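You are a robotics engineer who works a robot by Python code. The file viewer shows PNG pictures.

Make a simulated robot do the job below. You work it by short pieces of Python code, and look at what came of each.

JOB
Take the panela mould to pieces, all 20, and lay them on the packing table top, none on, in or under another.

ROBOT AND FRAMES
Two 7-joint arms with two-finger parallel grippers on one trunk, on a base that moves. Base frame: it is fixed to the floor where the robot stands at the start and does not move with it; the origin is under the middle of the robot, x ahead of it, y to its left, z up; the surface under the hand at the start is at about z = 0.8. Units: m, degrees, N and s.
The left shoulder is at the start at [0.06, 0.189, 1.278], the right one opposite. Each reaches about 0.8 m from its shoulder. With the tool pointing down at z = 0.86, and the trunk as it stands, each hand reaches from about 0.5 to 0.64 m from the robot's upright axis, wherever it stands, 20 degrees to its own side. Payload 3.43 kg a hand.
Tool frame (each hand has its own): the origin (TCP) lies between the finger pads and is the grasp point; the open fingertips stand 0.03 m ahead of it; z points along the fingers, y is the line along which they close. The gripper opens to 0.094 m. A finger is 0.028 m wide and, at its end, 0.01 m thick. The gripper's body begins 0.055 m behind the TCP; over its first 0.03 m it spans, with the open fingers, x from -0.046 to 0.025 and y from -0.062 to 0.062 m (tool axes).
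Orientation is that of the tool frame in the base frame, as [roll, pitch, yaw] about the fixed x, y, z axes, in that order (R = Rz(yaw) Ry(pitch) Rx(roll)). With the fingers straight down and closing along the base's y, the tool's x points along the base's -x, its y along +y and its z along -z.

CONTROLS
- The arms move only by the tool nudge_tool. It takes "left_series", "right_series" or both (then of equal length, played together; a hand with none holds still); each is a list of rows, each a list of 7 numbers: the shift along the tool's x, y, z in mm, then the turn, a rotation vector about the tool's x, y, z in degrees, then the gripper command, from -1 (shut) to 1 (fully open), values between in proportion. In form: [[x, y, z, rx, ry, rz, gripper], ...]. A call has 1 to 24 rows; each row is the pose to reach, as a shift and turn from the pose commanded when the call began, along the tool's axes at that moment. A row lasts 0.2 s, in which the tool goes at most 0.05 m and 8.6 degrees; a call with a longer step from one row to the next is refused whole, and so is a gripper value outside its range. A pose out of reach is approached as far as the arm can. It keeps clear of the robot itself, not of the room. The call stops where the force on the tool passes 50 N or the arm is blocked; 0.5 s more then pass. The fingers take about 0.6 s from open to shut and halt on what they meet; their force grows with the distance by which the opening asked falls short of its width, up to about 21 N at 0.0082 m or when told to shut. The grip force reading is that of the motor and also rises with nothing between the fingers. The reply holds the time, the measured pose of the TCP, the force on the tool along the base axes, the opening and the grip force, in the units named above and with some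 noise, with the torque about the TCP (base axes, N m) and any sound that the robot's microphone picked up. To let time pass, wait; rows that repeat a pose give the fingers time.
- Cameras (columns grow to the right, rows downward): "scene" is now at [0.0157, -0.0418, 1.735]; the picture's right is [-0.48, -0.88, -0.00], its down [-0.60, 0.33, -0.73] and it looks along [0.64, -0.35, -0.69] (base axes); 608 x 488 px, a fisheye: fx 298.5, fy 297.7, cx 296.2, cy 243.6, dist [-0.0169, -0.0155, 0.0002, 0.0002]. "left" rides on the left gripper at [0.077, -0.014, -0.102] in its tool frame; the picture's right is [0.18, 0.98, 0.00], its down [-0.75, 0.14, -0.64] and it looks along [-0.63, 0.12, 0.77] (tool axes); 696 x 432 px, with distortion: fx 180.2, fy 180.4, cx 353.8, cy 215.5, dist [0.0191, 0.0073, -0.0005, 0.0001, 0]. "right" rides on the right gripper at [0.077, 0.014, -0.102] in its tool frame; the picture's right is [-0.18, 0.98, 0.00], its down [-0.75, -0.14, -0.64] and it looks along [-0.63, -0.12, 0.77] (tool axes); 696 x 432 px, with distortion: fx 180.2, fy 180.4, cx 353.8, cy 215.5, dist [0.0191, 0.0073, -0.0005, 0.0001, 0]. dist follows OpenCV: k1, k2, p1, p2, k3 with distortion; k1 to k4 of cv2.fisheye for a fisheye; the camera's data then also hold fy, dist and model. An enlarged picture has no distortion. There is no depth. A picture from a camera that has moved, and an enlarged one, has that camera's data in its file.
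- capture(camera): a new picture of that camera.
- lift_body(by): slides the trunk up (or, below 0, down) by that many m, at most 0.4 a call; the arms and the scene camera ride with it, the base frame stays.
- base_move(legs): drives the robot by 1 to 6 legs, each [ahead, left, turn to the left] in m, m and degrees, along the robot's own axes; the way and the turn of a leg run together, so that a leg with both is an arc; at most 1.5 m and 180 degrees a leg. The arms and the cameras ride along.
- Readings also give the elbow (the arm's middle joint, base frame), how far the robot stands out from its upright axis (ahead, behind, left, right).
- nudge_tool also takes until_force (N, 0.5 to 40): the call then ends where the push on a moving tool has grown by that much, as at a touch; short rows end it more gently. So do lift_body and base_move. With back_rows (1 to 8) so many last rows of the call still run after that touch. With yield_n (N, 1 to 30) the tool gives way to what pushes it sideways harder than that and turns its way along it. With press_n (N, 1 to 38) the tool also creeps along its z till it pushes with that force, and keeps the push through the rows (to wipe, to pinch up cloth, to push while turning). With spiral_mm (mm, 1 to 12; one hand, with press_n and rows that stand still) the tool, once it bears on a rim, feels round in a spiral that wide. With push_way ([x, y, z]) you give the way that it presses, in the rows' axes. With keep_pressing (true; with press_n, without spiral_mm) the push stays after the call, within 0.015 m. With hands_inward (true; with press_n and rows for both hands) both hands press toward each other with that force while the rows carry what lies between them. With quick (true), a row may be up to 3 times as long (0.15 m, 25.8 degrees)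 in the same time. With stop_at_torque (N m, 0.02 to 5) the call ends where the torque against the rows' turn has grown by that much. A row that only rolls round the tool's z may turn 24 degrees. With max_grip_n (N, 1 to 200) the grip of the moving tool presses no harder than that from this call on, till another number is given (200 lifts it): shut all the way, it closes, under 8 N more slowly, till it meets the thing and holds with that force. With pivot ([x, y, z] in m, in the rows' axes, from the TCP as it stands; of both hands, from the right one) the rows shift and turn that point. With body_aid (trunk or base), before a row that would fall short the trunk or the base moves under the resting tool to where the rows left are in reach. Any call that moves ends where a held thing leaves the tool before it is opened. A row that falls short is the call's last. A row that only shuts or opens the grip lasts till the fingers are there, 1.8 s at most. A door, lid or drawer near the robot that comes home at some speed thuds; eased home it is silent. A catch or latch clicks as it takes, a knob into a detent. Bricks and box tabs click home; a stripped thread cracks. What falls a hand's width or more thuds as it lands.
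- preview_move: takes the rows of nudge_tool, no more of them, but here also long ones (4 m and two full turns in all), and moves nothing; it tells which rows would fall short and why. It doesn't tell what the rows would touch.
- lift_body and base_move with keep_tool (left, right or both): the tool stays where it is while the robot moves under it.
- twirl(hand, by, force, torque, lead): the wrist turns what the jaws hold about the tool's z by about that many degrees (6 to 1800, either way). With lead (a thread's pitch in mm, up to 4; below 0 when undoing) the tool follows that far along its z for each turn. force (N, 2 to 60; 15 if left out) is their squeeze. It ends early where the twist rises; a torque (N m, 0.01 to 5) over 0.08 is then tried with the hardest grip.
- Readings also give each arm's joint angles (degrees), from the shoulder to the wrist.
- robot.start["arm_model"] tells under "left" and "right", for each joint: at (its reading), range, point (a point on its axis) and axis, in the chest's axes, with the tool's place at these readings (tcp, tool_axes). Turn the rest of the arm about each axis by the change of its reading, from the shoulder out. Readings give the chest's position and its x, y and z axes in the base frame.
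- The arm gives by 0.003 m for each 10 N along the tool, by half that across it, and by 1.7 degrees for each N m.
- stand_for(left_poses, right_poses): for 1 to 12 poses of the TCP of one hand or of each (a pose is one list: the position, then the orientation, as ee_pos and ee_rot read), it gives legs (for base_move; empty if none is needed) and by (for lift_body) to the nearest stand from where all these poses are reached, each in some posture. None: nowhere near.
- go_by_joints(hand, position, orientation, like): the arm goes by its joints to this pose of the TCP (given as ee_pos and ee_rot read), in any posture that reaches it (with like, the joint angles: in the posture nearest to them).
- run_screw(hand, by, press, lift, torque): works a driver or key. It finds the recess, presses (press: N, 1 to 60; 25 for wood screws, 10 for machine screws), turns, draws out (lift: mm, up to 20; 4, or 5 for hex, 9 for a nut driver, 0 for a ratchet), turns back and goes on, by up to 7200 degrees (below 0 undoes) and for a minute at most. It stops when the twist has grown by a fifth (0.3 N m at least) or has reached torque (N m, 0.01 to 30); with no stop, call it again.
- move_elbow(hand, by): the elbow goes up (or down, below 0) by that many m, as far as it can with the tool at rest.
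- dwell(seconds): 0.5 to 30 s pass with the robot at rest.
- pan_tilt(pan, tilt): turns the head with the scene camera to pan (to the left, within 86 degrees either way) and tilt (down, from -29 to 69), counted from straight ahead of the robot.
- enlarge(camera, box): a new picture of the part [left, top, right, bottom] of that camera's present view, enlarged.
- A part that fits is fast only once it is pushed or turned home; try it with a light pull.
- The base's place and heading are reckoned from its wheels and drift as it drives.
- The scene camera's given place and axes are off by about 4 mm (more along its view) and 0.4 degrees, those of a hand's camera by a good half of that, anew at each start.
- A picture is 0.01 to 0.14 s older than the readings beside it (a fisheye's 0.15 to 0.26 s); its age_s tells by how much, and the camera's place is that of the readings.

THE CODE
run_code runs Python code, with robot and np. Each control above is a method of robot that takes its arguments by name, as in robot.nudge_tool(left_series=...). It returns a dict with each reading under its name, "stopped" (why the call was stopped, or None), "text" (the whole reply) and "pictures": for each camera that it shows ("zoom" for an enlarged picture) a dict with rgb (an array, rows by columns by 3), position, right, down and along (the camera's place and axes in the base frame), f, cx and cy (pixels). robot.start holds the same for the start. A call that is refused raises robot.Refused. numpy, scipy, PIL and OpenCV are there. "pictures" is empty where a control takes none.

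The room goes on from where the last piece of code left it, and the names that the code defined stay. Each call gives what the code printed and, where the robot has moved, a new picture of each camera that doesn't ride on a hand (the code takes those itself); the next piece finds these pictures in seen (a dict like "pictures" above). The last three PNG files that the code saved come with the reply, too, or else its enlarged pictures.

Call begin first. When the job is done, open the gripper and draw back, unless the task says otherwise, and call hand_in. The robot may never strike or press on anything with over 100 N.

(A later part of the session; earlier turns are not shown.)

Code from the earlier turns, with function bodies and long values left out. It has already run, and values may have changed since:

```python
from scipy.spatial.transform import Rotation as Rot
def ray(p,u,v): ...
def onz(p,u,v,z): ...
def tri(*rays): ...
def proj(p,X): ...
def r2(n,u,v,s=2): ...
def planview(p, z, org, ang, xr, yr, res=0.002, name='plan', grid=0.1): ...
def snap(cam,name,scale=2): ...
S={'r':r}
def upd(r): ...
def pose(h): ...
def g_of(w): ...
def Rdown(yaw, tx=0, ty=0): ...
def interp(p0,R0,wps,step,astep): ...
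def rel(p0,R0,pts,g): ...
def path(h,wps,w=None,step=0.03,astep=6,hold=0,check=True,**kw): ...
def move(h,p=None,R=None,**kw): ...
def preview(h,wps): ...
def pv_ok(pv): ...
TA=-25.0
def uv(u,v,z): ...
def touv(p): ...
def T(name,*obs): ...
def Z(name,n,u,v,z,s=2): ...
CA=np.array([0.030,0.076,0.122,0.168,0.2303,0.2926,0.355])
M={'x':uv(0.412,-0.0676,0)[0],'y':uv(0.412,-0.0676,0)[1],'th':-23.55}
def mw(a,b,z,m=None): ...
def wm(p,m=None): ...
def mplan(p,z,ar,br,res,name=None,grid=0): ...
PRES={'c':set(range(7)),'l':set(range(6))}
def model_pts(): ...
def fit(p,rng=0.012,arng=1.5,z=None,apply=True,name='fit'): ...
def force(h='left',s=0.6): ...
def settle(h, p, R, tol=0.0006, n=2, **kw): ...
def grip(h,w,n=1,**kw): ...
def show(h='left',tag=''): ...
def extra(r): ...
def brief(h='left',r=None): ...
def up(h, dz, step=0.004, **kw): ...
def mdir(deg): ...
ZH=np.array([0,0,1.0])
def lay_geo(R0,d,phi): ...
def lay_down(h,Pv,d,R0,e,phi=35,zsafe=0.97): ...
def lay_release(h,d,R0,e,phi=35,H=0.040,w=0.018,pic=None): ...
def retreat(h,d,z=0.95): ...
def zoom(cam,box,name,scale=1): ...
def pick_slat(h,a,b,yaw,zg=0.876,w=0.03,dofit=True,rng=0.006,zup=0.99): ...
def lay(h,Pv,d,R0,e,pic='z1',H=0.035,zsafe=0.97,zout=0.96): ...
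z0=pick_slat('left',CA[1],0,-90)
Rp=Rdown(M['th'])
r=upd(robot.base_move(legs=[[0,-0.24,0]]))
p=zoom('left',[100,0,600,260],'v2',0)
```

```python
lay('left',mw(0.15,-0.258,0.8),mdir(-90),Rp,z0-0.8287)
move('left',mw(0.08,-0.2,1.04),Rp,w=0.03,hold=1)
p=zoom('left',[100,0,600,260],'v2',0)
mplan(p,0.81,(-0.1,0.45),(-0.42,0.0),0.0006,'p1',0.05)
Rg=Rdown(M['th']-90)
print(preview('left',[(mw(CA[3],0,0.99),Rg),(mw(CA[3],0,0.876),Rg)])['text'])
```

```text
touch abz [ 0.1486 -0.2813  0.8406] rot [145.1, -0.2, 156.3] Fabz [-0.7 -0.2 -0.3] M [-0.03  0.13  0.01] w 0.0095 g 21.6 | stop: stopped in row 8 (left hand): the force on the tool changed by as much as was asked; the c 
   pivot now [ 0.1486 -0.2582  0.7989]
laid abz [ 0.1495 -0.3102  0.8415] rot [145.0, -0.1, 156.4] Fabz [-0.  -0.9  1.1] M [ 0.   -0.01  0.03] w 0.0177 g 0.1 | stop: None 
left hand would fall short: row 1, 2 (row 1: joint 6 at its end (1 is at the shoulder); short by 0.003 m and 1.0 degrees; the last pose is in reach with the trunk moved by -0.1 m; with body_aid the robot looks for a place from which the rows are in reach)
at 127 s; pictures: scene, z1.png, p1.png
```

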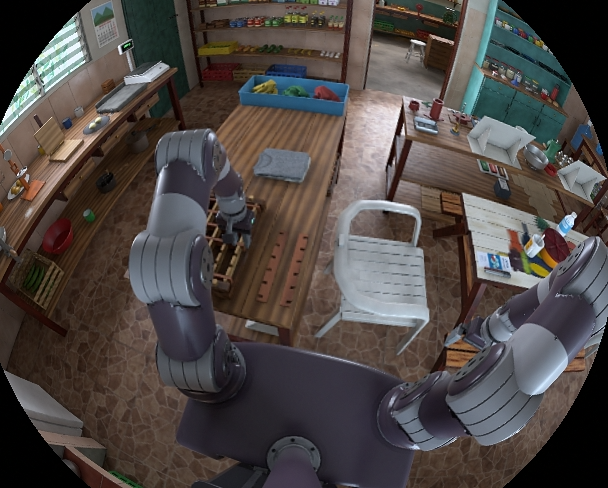

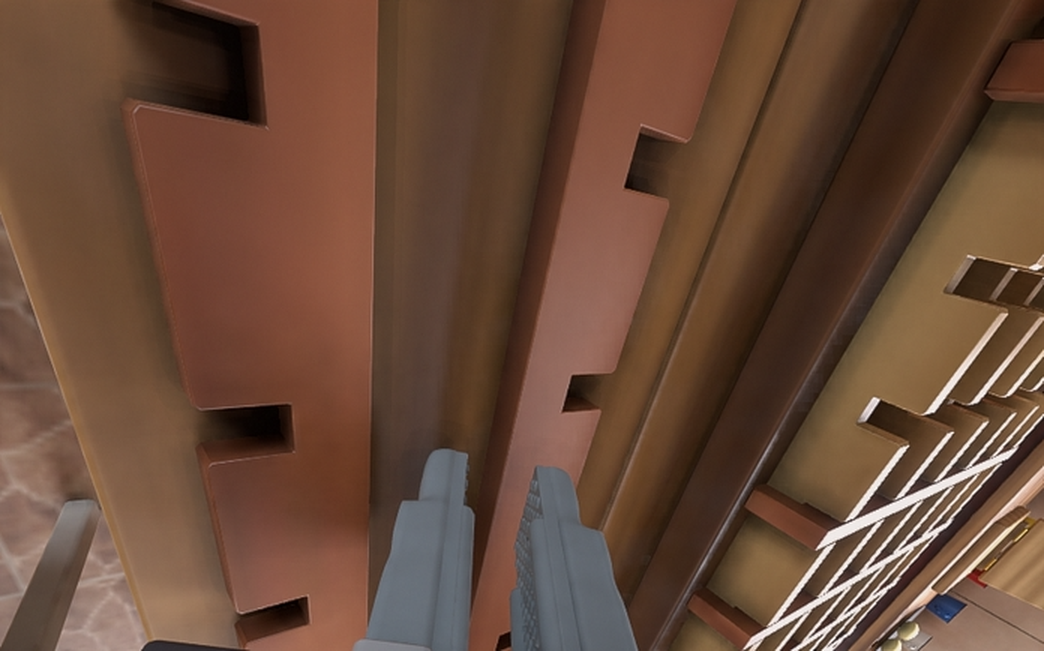

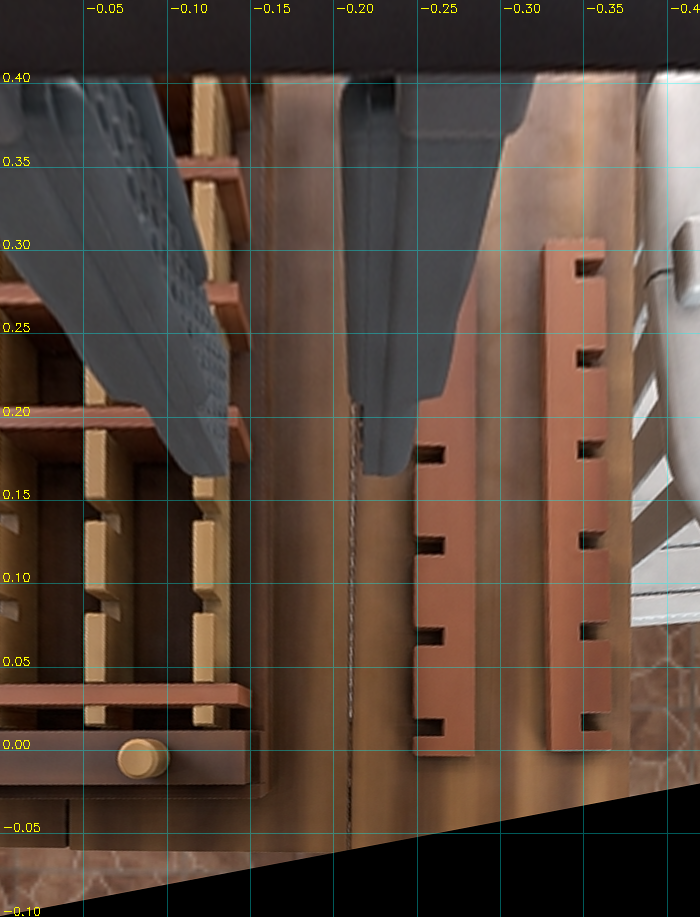

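```python
def lay_release(h,d,R0,e,phi=35,H=0.035,w=0.018,pic=None):
    R,zt,n=lay_geo(R0,d,phi)
    p,Rm=pose(h); Pv=p+zt*e+n*0.005; Pv[2]=0.8
    grip(h,w,n=2)
    def tcpA(x,z): return Pv+d*x+ZH*z-zt*0.03-n*w/2
    rr=H-0.009
    wps=[(tcpA(rr*np.cos(np.radians(al)),rr*np.sin(np.radians(al))),Rm) for al in (45,38,32,27)]
    zl=rr*np.sin(np.radians(27))
    wps+=[(tcpA(H+0.004,zl),Rm)]
    path(h,wps,step=0.004)
    show(h,'laid')
    if pic: zoom('left',[250,0,480,240],pic,1.5)
r=upd(robot.base_move(legs=[[0,0.07,0]]))
R,zt,n=lay_geo(Rp,mdir(-90),35)
tcp=mw(0.15,-0.191,0.8)-zt*0.0477-n*0.005
print(preview('left',[(tcp+ZH*0.13,R),(tcp,R),(tcp+mdir(-90)*0.035,R),(tcp+mdir(-90)*0.035+ZH*0.1,R)])['text'])
z0=pick_slat('left',CA[3],0,-90); PRES['c'].discard(3)
Rp=Rdown(M['th'])
move('left',mw(0.15,-0.2,0.99),Rp,step=0.025)
lay('left',mw(0.15,-0.191,0.8),mdir(-90),Rp,z0-0.8287)
move('left',mw(0.08,-0.1,1.04),Rp,w=0.094,hold=1)
p=zoom('left',[100,0,600,260],'v2',0)
mplan(p,0.81,(-0.1,0.45),(-0.42,0.0),0.0006,'p1',0.05);
```

```text
every row is in reach
fit da,db mm, deg [ 3.2 -1.5  0. ] score 1943
shut abz [0.1659 0.0011 0.8752] rot [-179.6, 0.2, 66.6] Fabz [-4.9  0.5  1.7] M [ 0.01  0.08 -0.05] w 0.0095 g 21.1 | stop: None 
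pulled abz [0.1679 0.0002 0.9205] rot [-179.8, 0.2, 66.6] Fabz [ 0.3 -1.  -0.1] M [ 0.01 -0.01 -0.01] w 0.0095 g 20.3 | stop: None 
touch abz [ 0.1499 -0.2137  0.8411] rot [145.1, 0.1, 156.8] Fabz [ 0.3  0.3 -1.2] M [-0.02 -0.04  0.  ] w 0.0095 g 21.1 | stop: stopped in row 9 (left hand): the force on the tool changed by as much as was asked; the c 
   pivot now [ 0.1499 -0.1911  0.8001]
laid abz [ 0.149  -0.241   0.8401] rot [144.9, 0.1, 156.6] Fabz [ 0.7  0.1 -0.4] M [0.04 0.01 0.  ] w 0.0176 g 0.1 | stop: None
at 160 s; pictures: scene, fit.png, z1.png, p1.png
```

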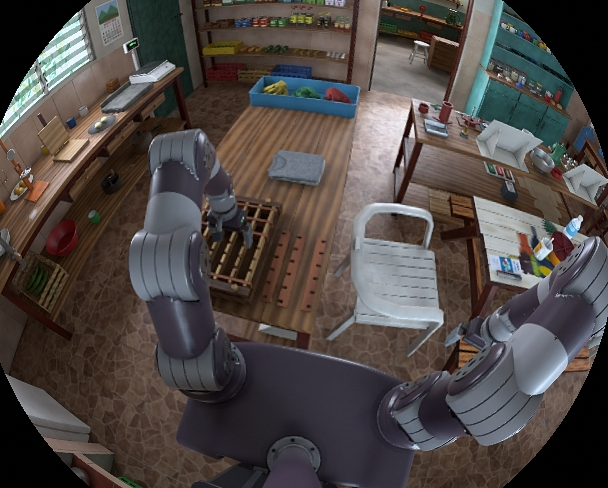

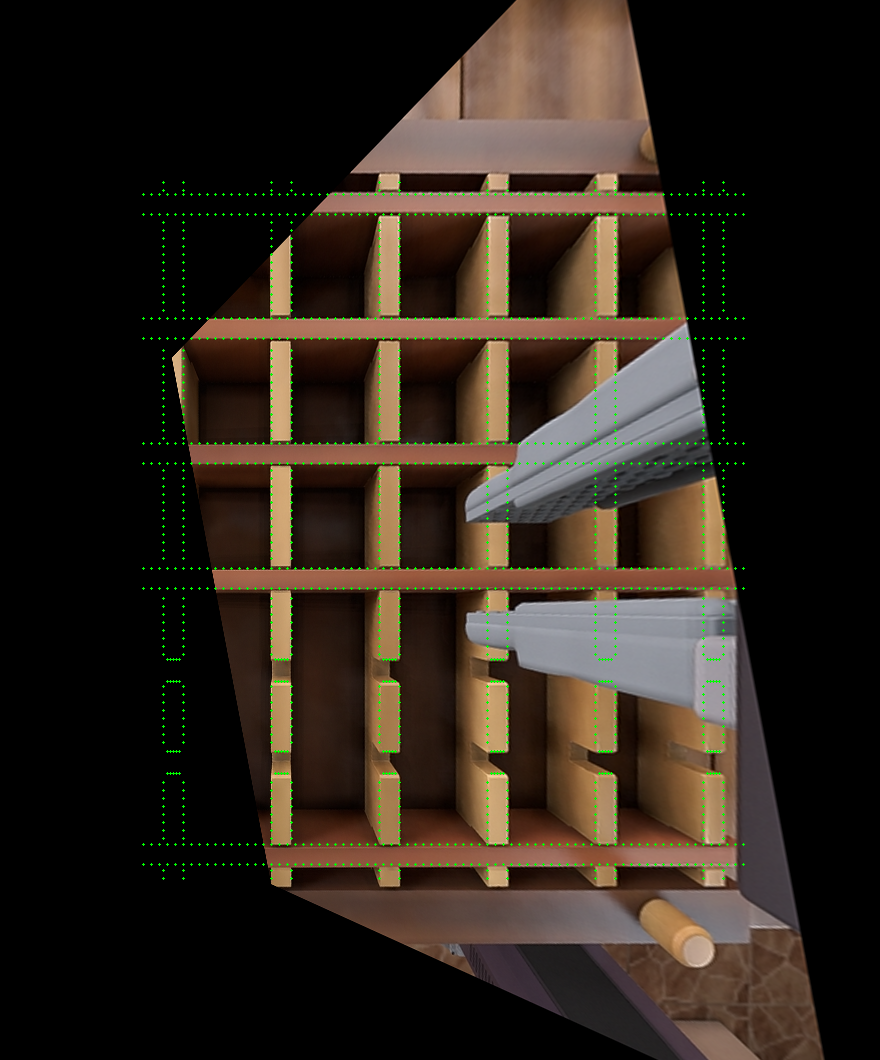

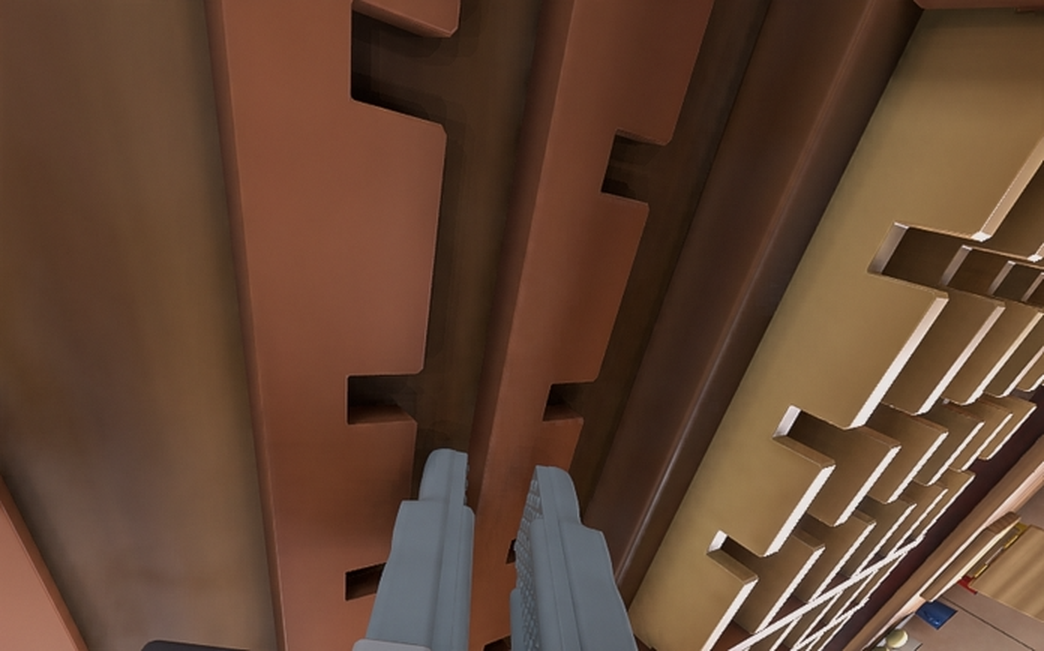

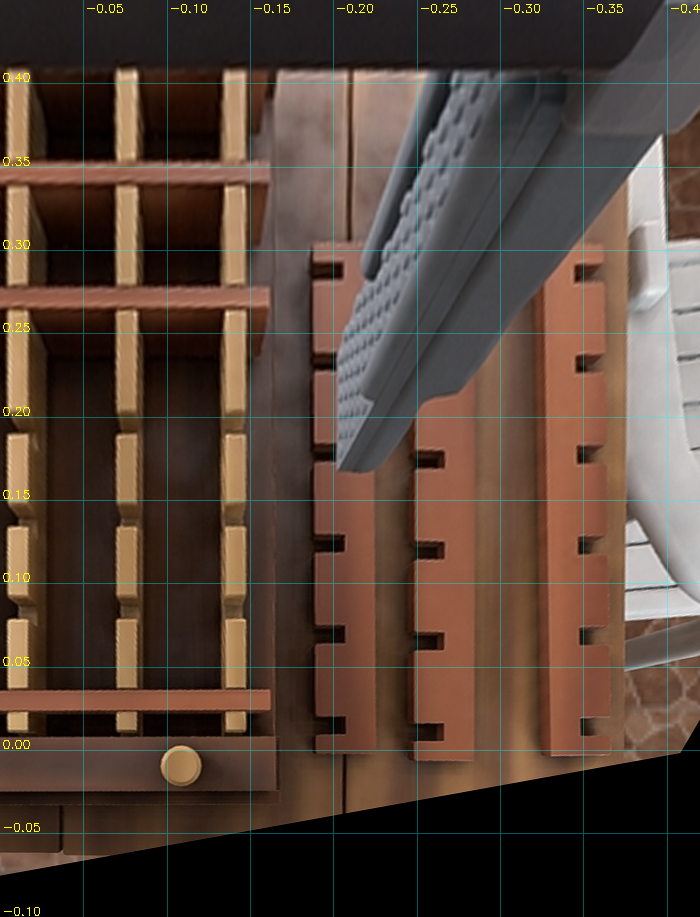

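```python
def rob():
    x,y,t=S['r']['robot x, y, heading']; return np.array([x,y,0]),t
def rp(x,y,z):
    o,t=rob(); return o+Rot.from_euler('z',t,degrees=True).apply([x,y,z])
o,t=rob(); print(touv(o),t)
move('left',rp(0.30,0.19,1.06),Rdown(t),w=0.03); 
move('right',rp(0.29,-0.19,1.06),Rdown(t),w=0.03)
r=upd(robot.base_move(legs=[[-0.15,0,0],[0,0.55,0]])); print(r['text'])
o,t=rob()
p=snap('left','l1'); 
planview(p,0.15,o[:2],t,(-0.3,0.6),(-0.5,0.6),res=0.0012,name='p1',grid=0.1)
p=snap('right','r1'); 
planview(p,0.15,o[:2],t,(-0.3,0.6),(-0.5,0.6),res=0.0012,name='p2',grid=0.1);
```

```text
[ 0.0481 -0.487   0.    ] -25.1
time: 168.9
left_ee_pos: [0.2836, 0.1442, 1.06]
left_ee_rot: [179.7, -0.2, 154.8]
left_ft_force: [0.4, -0.8, -0.9]
left_moment: [0.02, 0.0, 0.02]
left_grip_width: 0.0303
left_grasp_force: 0.1
left_joint angles: [0.1, 5.6, 42.4, 122.0, -1.3, 10.2, 0.9]
left_elbow: [0.2082, 0.1795, 1.5261]
right_ee_pos: [0.116, -0.1964, 1.0578]
right_ee_rot: [180.0, 0.0, 154.9]
right_ft_force: [0.0, -0.1, -0.2]
right_moment: [0.02, -0.02, -0.03]
right_grip_width: 0.0298
right_grasp_force: 0.1
right_joint angles: [0.2, 3.6, 44.7, 122.9, -0.4, 8.8, 0.5]
right_elbow: [0.0479, -0.159, 1.526]
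trunk travel left (down, up): [-0.86, 0.13]
robot x, y, heading: [-0.0652, 0.1008, -24.7]
stands out: [0.345, 0.246, 0.263, 0.265]
chest position: [-0.0647, 0.0968, 1.2888]
chest axes: [[0.9076, -0.4199, -0.0009], [0.4199, 0.9076, 0.0013], [0.0003, -0.0016, 1.0]]
head pan, tilt: [14.8, 55.0]
at 169 s; pictures: scene, p1.png, r1.png, p2.png
```

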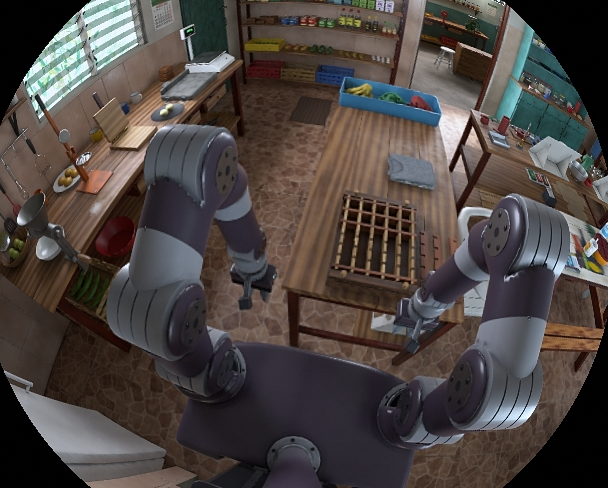

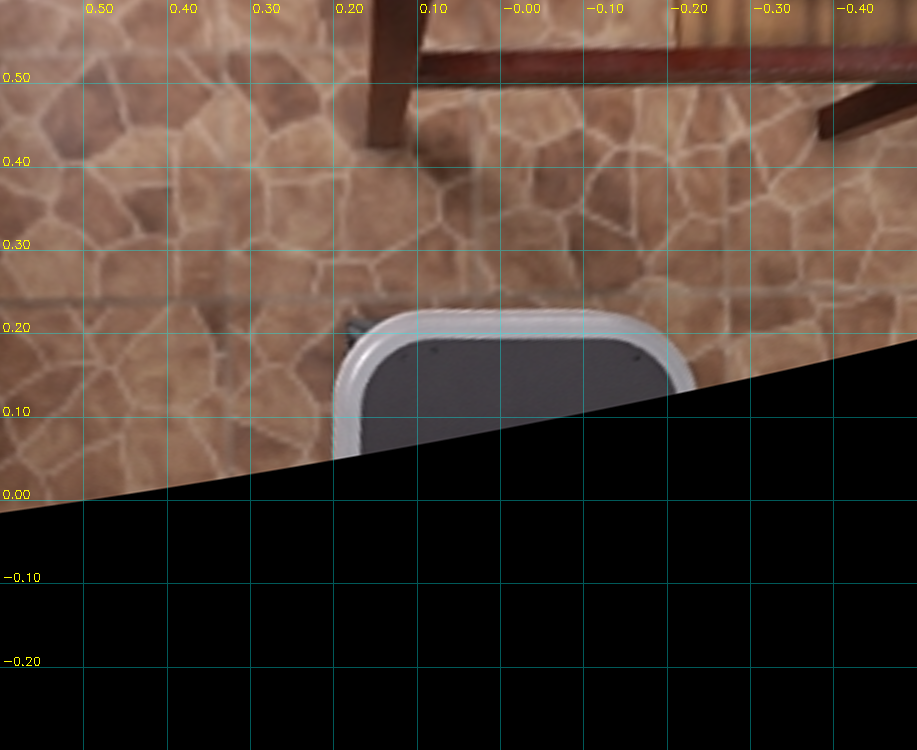

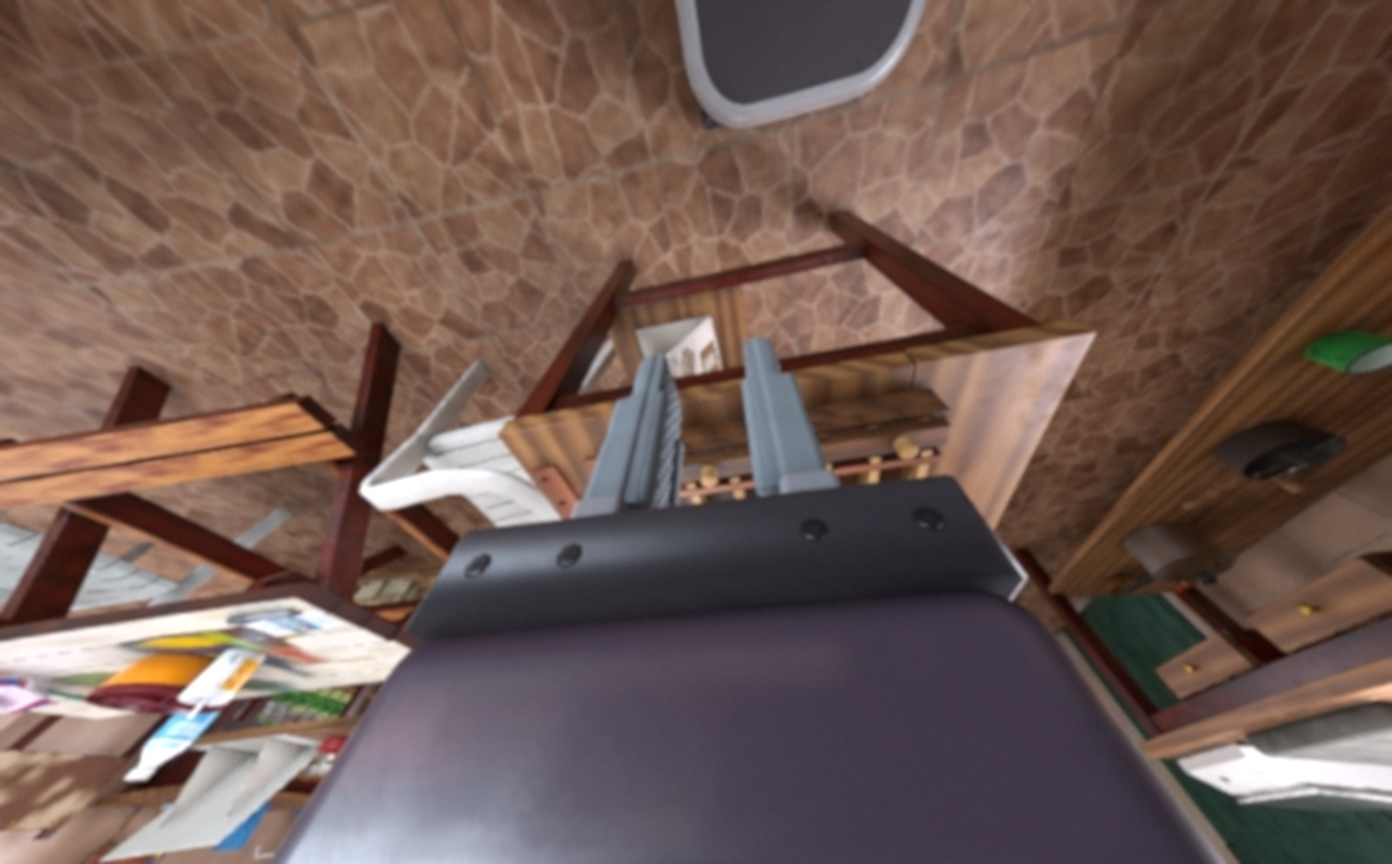

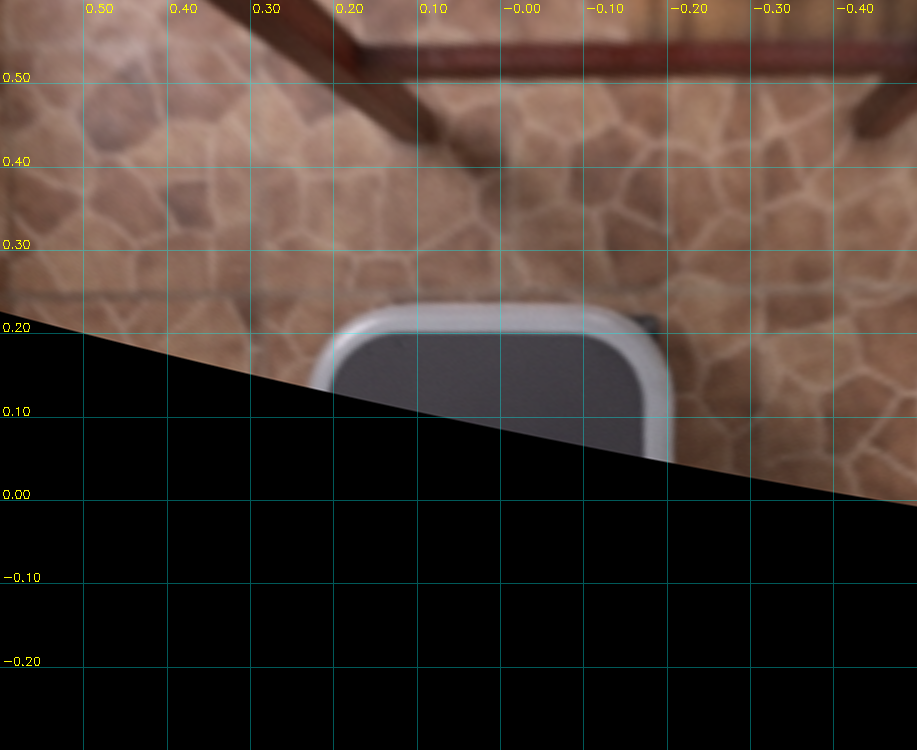

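```python
r=upd(robot.base_move(legs=[[0,0.35,0]]))
r=upd(robot.pan_tilt(pan=70,tilt=45)); p=snap('scene','s4')
o,t=rob(); print(touv(o),t)
zoom('left',[450,100,696,330],'z1',2);
```

```text
[-0.1004  0.4115  0.    ] -24.8
at 173 s; pictures: scene, s4.png, z1.png
```

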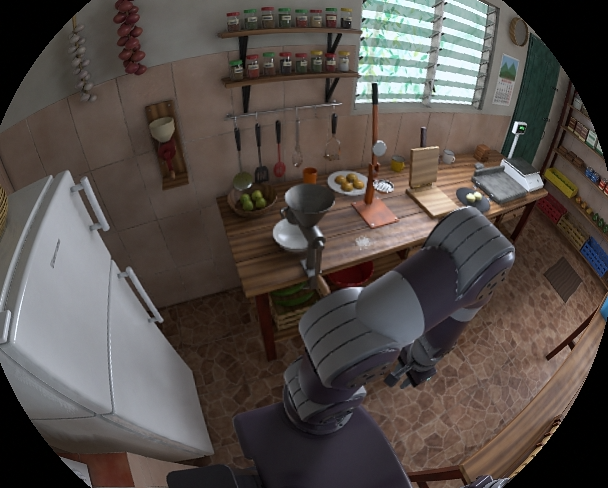

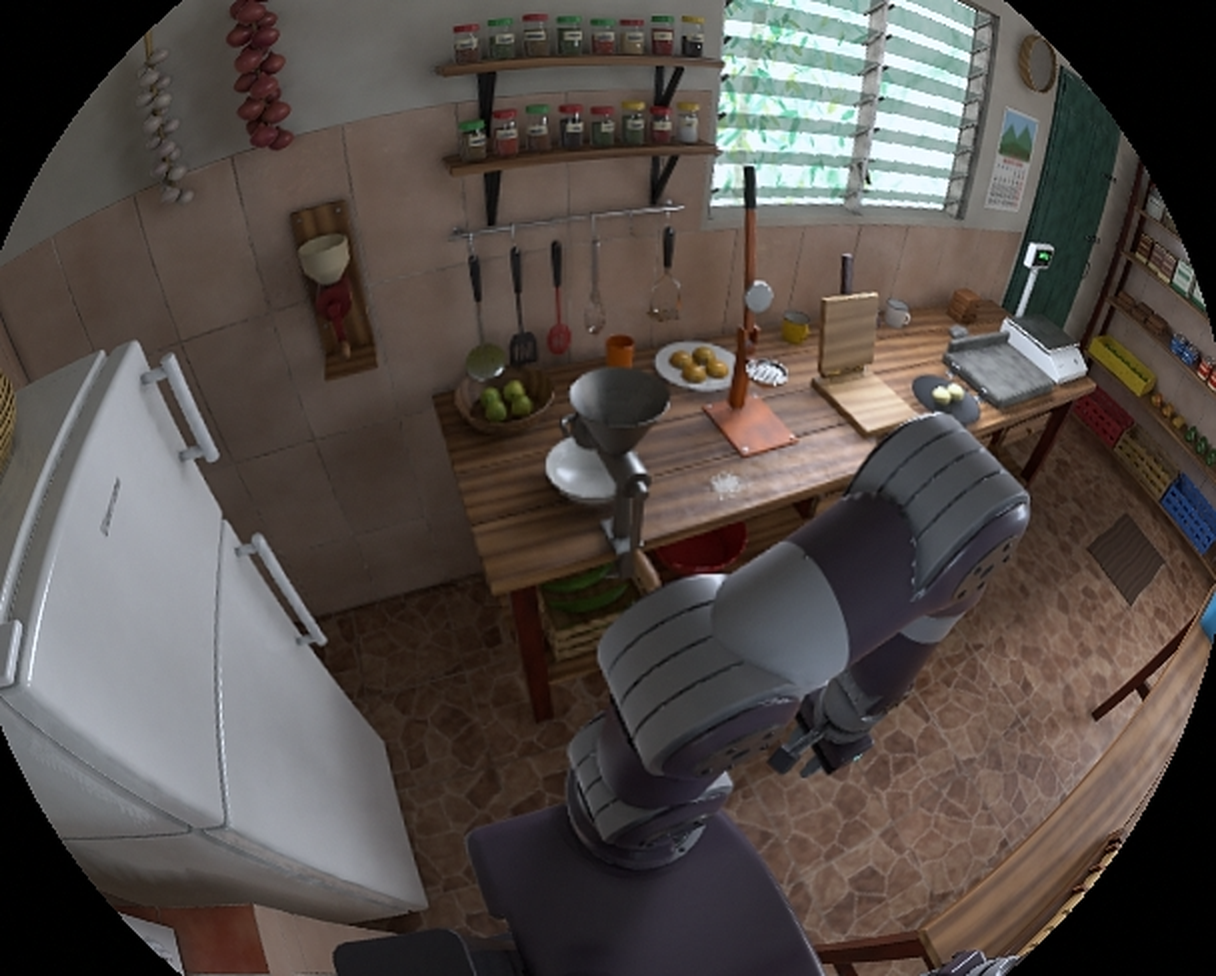

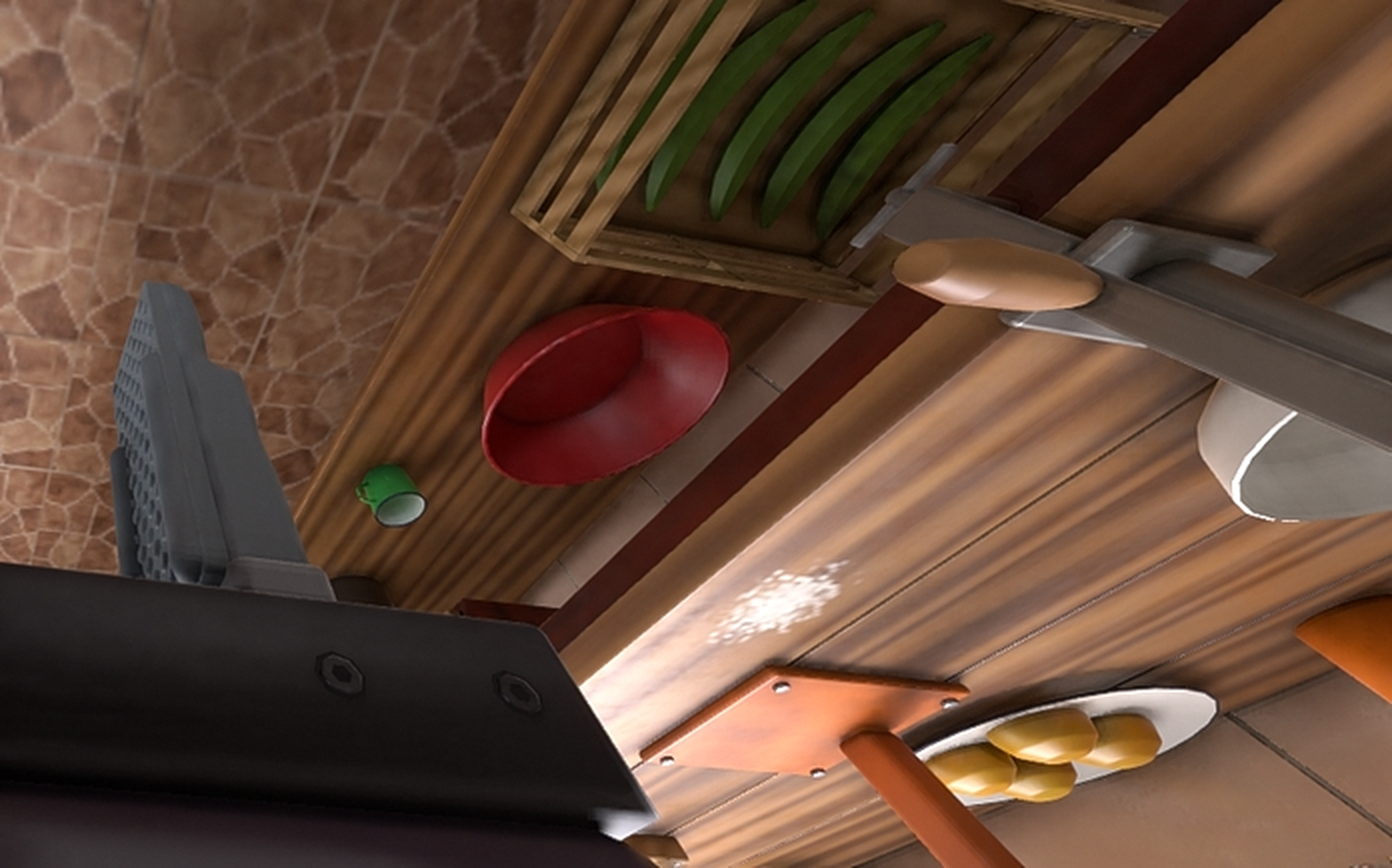

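```python
T('crank tip',('z1',915,265),('s4',654,584),('s2',818,428))
T('plate corner',('z1',772,668),('s4',743,456))
T('bench corner',('s4',493,586),('s2',708,391))
T('fridge handle',('s4',322,641),('s2',563,377));
```

```text
crank tip [0.1904 1.0674 0.8343] [7.5, 4.7, 11.8]
plate corner [0.5536 1.3416 0.8169] [2.8, 2.8]
bench corner [-0.0864  1.2216  0.7547] [1.5, 1.5]
fridge handle [-0.4695  1.2137  0.7237] [3.8, 3.8]
at 173 s; pictures: none, as the robot has not moved
```

```python
r=upd(robot.pan_tilt(pan=0,tilt=55))
r=upd(robot.base_move(legs=[[0,0.27,0],[1.15,0,0],[0,0,-88.5]])); show(); print(r['robot x, y, heading'],wm(rob()[0]))
p=snap('scene','s1')
mplan(p,0.8,(-0.15,1.4),(-0.45,0.45),0.00125,'p1',0.1);
```

```text
abz [0.8582 0.4409 1.06  ] rot [179.6, -0.3, 66.9] Fabz [-0.5 -0.1  0.1] M [0.01 0.04 0.02] w 0.0303 g 0.2 | stop: None 
[1.2552, 0.1716, -112.4] [0.6686 0.7353 0.    ]
at 186 s; pictures: scene, s1.png, p1.png
```

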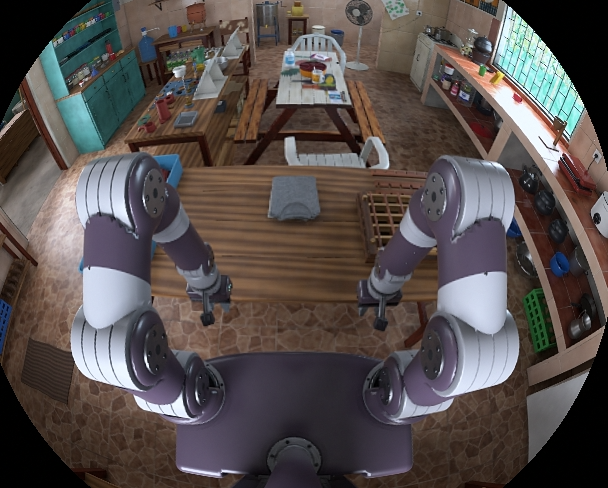

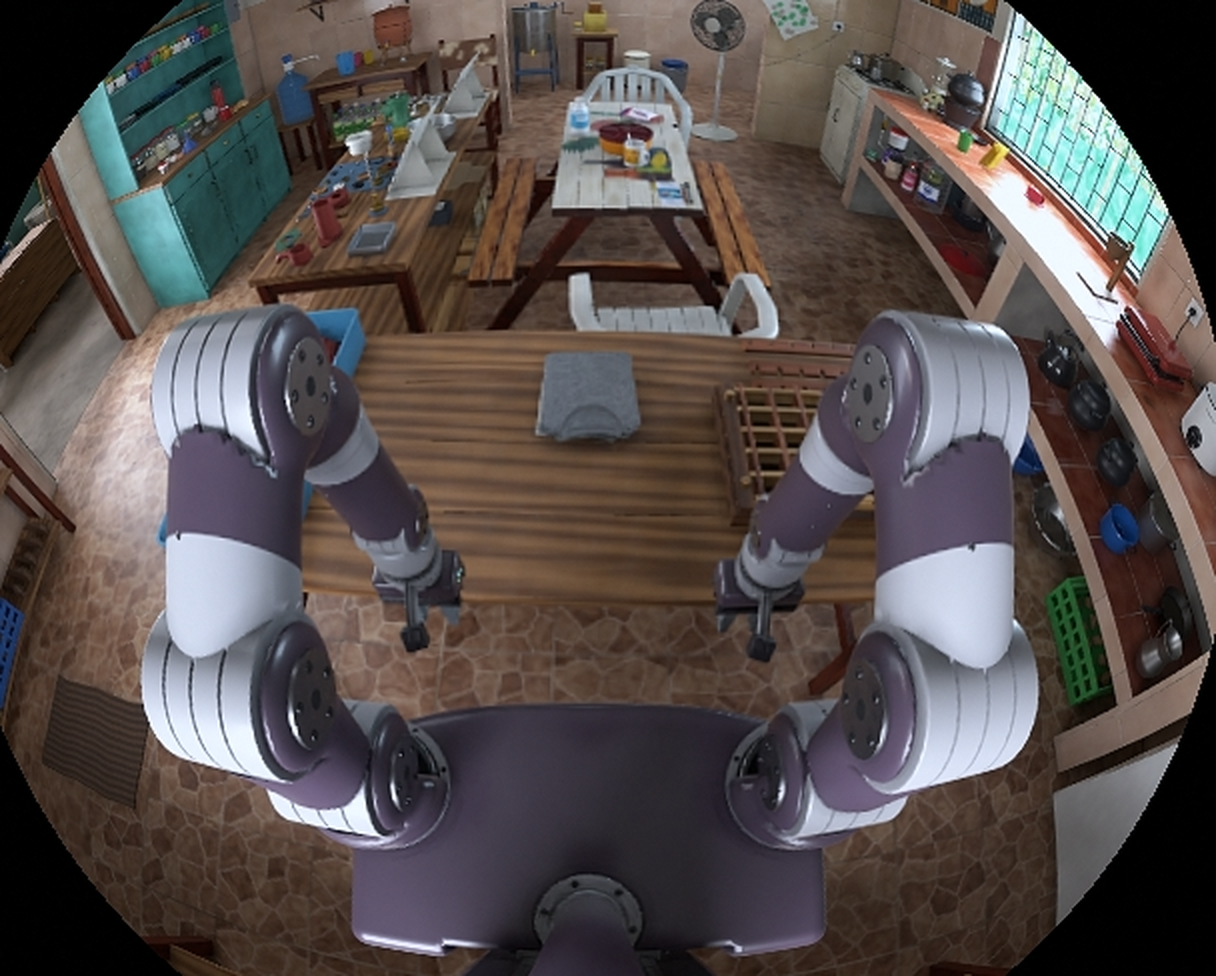

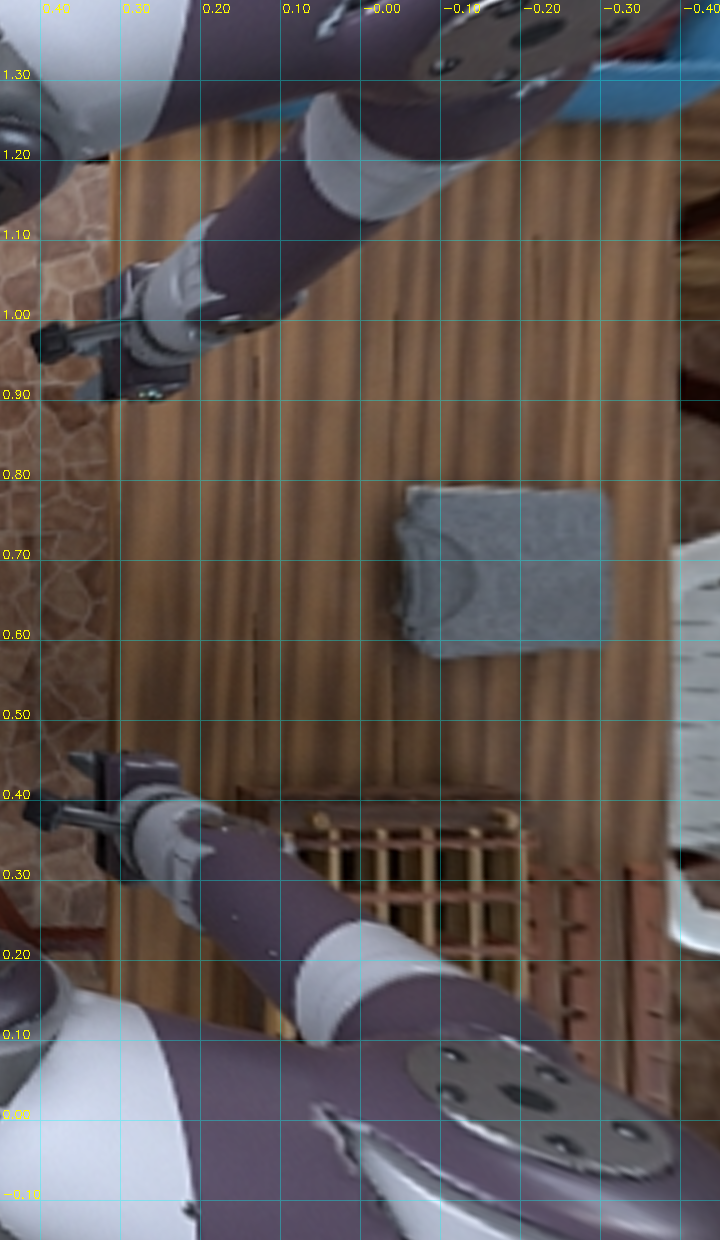

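```python
def goto(a,b,hd=180,**kw):
    o,t=rob(); tgt=mw(a,b,0)
    dl=Rot.from_euler('z',-t,degrees=True).apply(tgt-o)
    dt=(M['th']+hd-t+180)%360-180
    if abs(dt)<0.7: dt=0
    legs=[[float(dl[0]),float(dl[1]),0]]
    if dt: legs.append([0,0,float(dt)])
    r=upd(robot.base_move(legs=legs,**kw))
    print('base at',np.round(wm(rob()[0])[:2],3),'hd',round((rob()[1]-M['th'])%360,1),r['stopped'],extra(r))
    return r
r=upd(robot.base_move(legs=[[0,0,-91]]))
goto(0.50,0.64)
r=upd(robot.pan_tilt(pan=75,tilt=58))
o,t=rob()
# swing the left arm out to the left on an arc about its shoulder
wps=[]
for ang in (20,40,60):
    wps.append((rp(0.06+0.30*np.cos(np.radians(ang)),0.189+0.30*np.sin(np.radians(ang)),1.05),Rdown(t+ang)))
wps.append((mw(0.27,0.10,1.03),Rdown(M['th']-90)))
path('left',wps,w=0.03,hold=1); show(); print(S['r']['left_joint angles'])
p=zoom('left',[150,0,560,240],'zf',2)
fit(p,rng=0.02,arng=2.5);
```

```text
base at [0.504 0.649] hd 180.1 None 
 abz [0.2721 0.0998 1.0277] rot [-179.8, -0.3, 66.7] Fabz [-0.1  0.9 -0.2] M [ 0.02 -0.04 -0.01] w 0.0303 g 0.0 | stop: None 
[64.9, 32.3, 31.7, 89.5, 0.5, 26.6, 25.0]
fit da,db mm, deg [18.92 -1.58  1.33] score 2365
at 198 s; pictures: scene, zf.png, fit.png
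```

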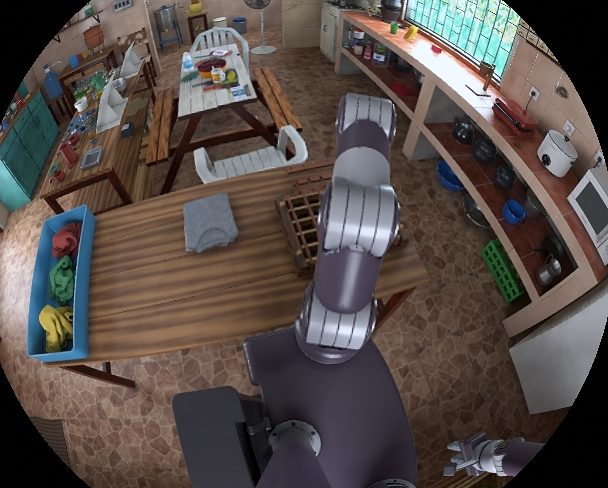

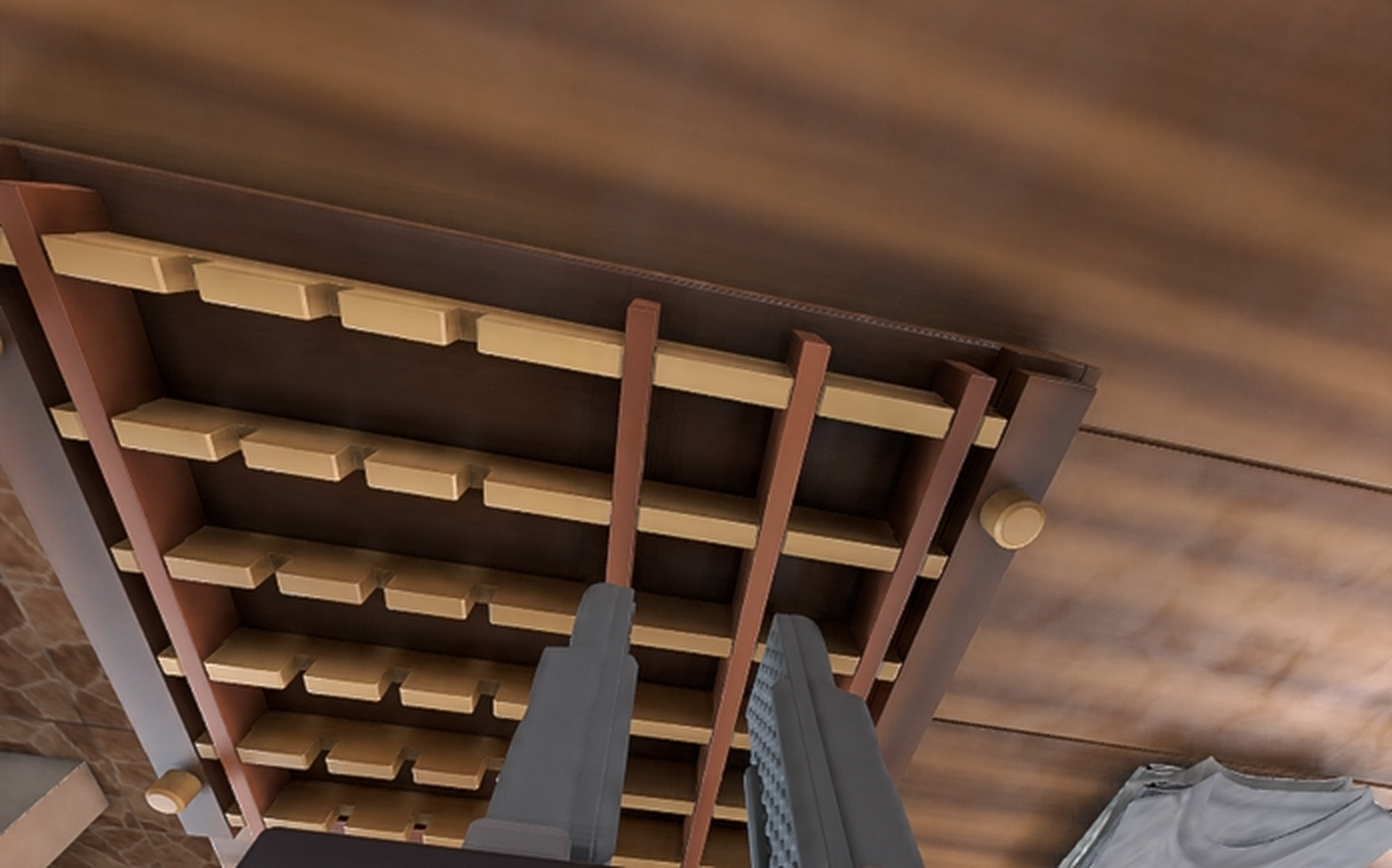

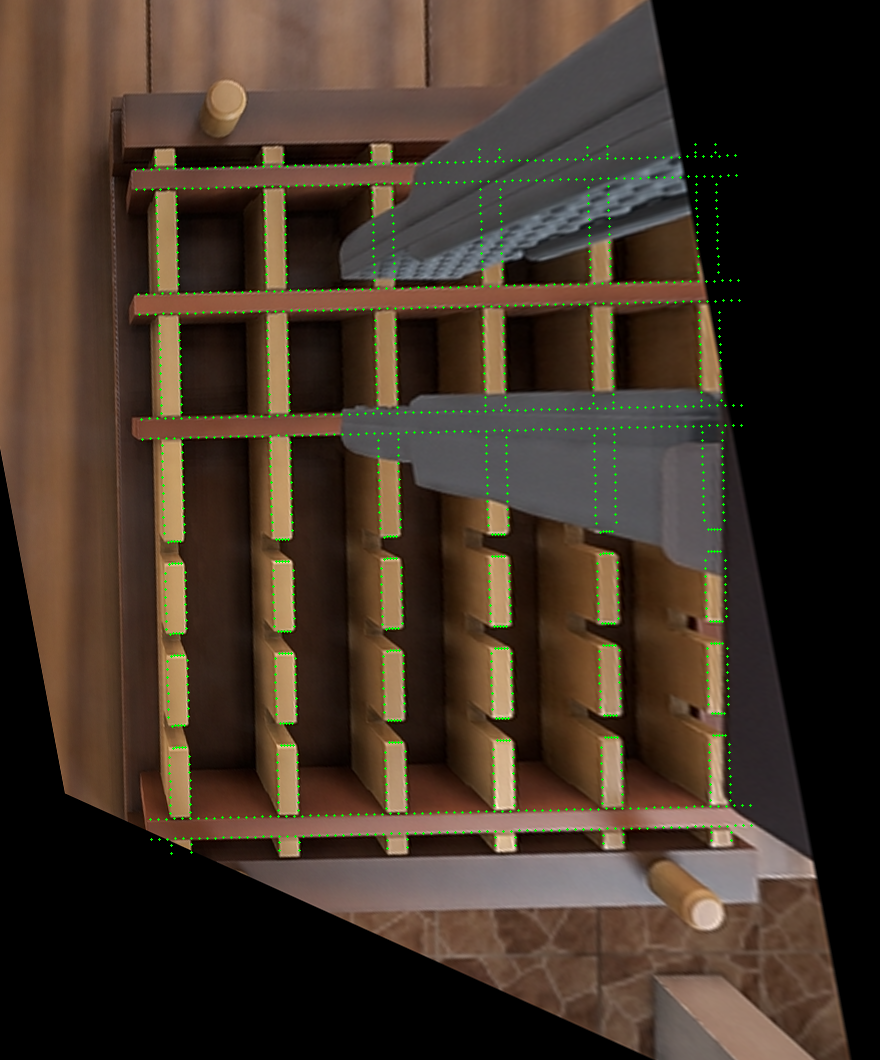

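```python
print(np.round(wm(rob()[0]),3),rob()[1]-M['th'])
goto(0.46,0.58)
p=snap('scene','s1')
mplan(p,0.8,(-0.15,1.4),(-0.45,0.45),0.00125,'p1',0.1)
Rg=Rdown(M['th']-90)
move('left',mw(0.33,0.08,1.0),Rg,w=0.04,hold=1)
p=zoom('left',[150,0,560,240],'zf',0)
fit(p,rng=0.01,arng=1.5,name=None)
mplan(p,0.883,(0.25,0.5),(-0.16,0.2),0.0003,'p2',0.05);
```

```text
[0.5   0.644 0.   ] 178.76132376248785
base at [0.454 0.573] hd 179.6 None 
fit da,db mm, deg [-0.06 -0.3   0.13] score 2061
at 202 s; pictures: scene, s1.png, p1.png, p2.png
```

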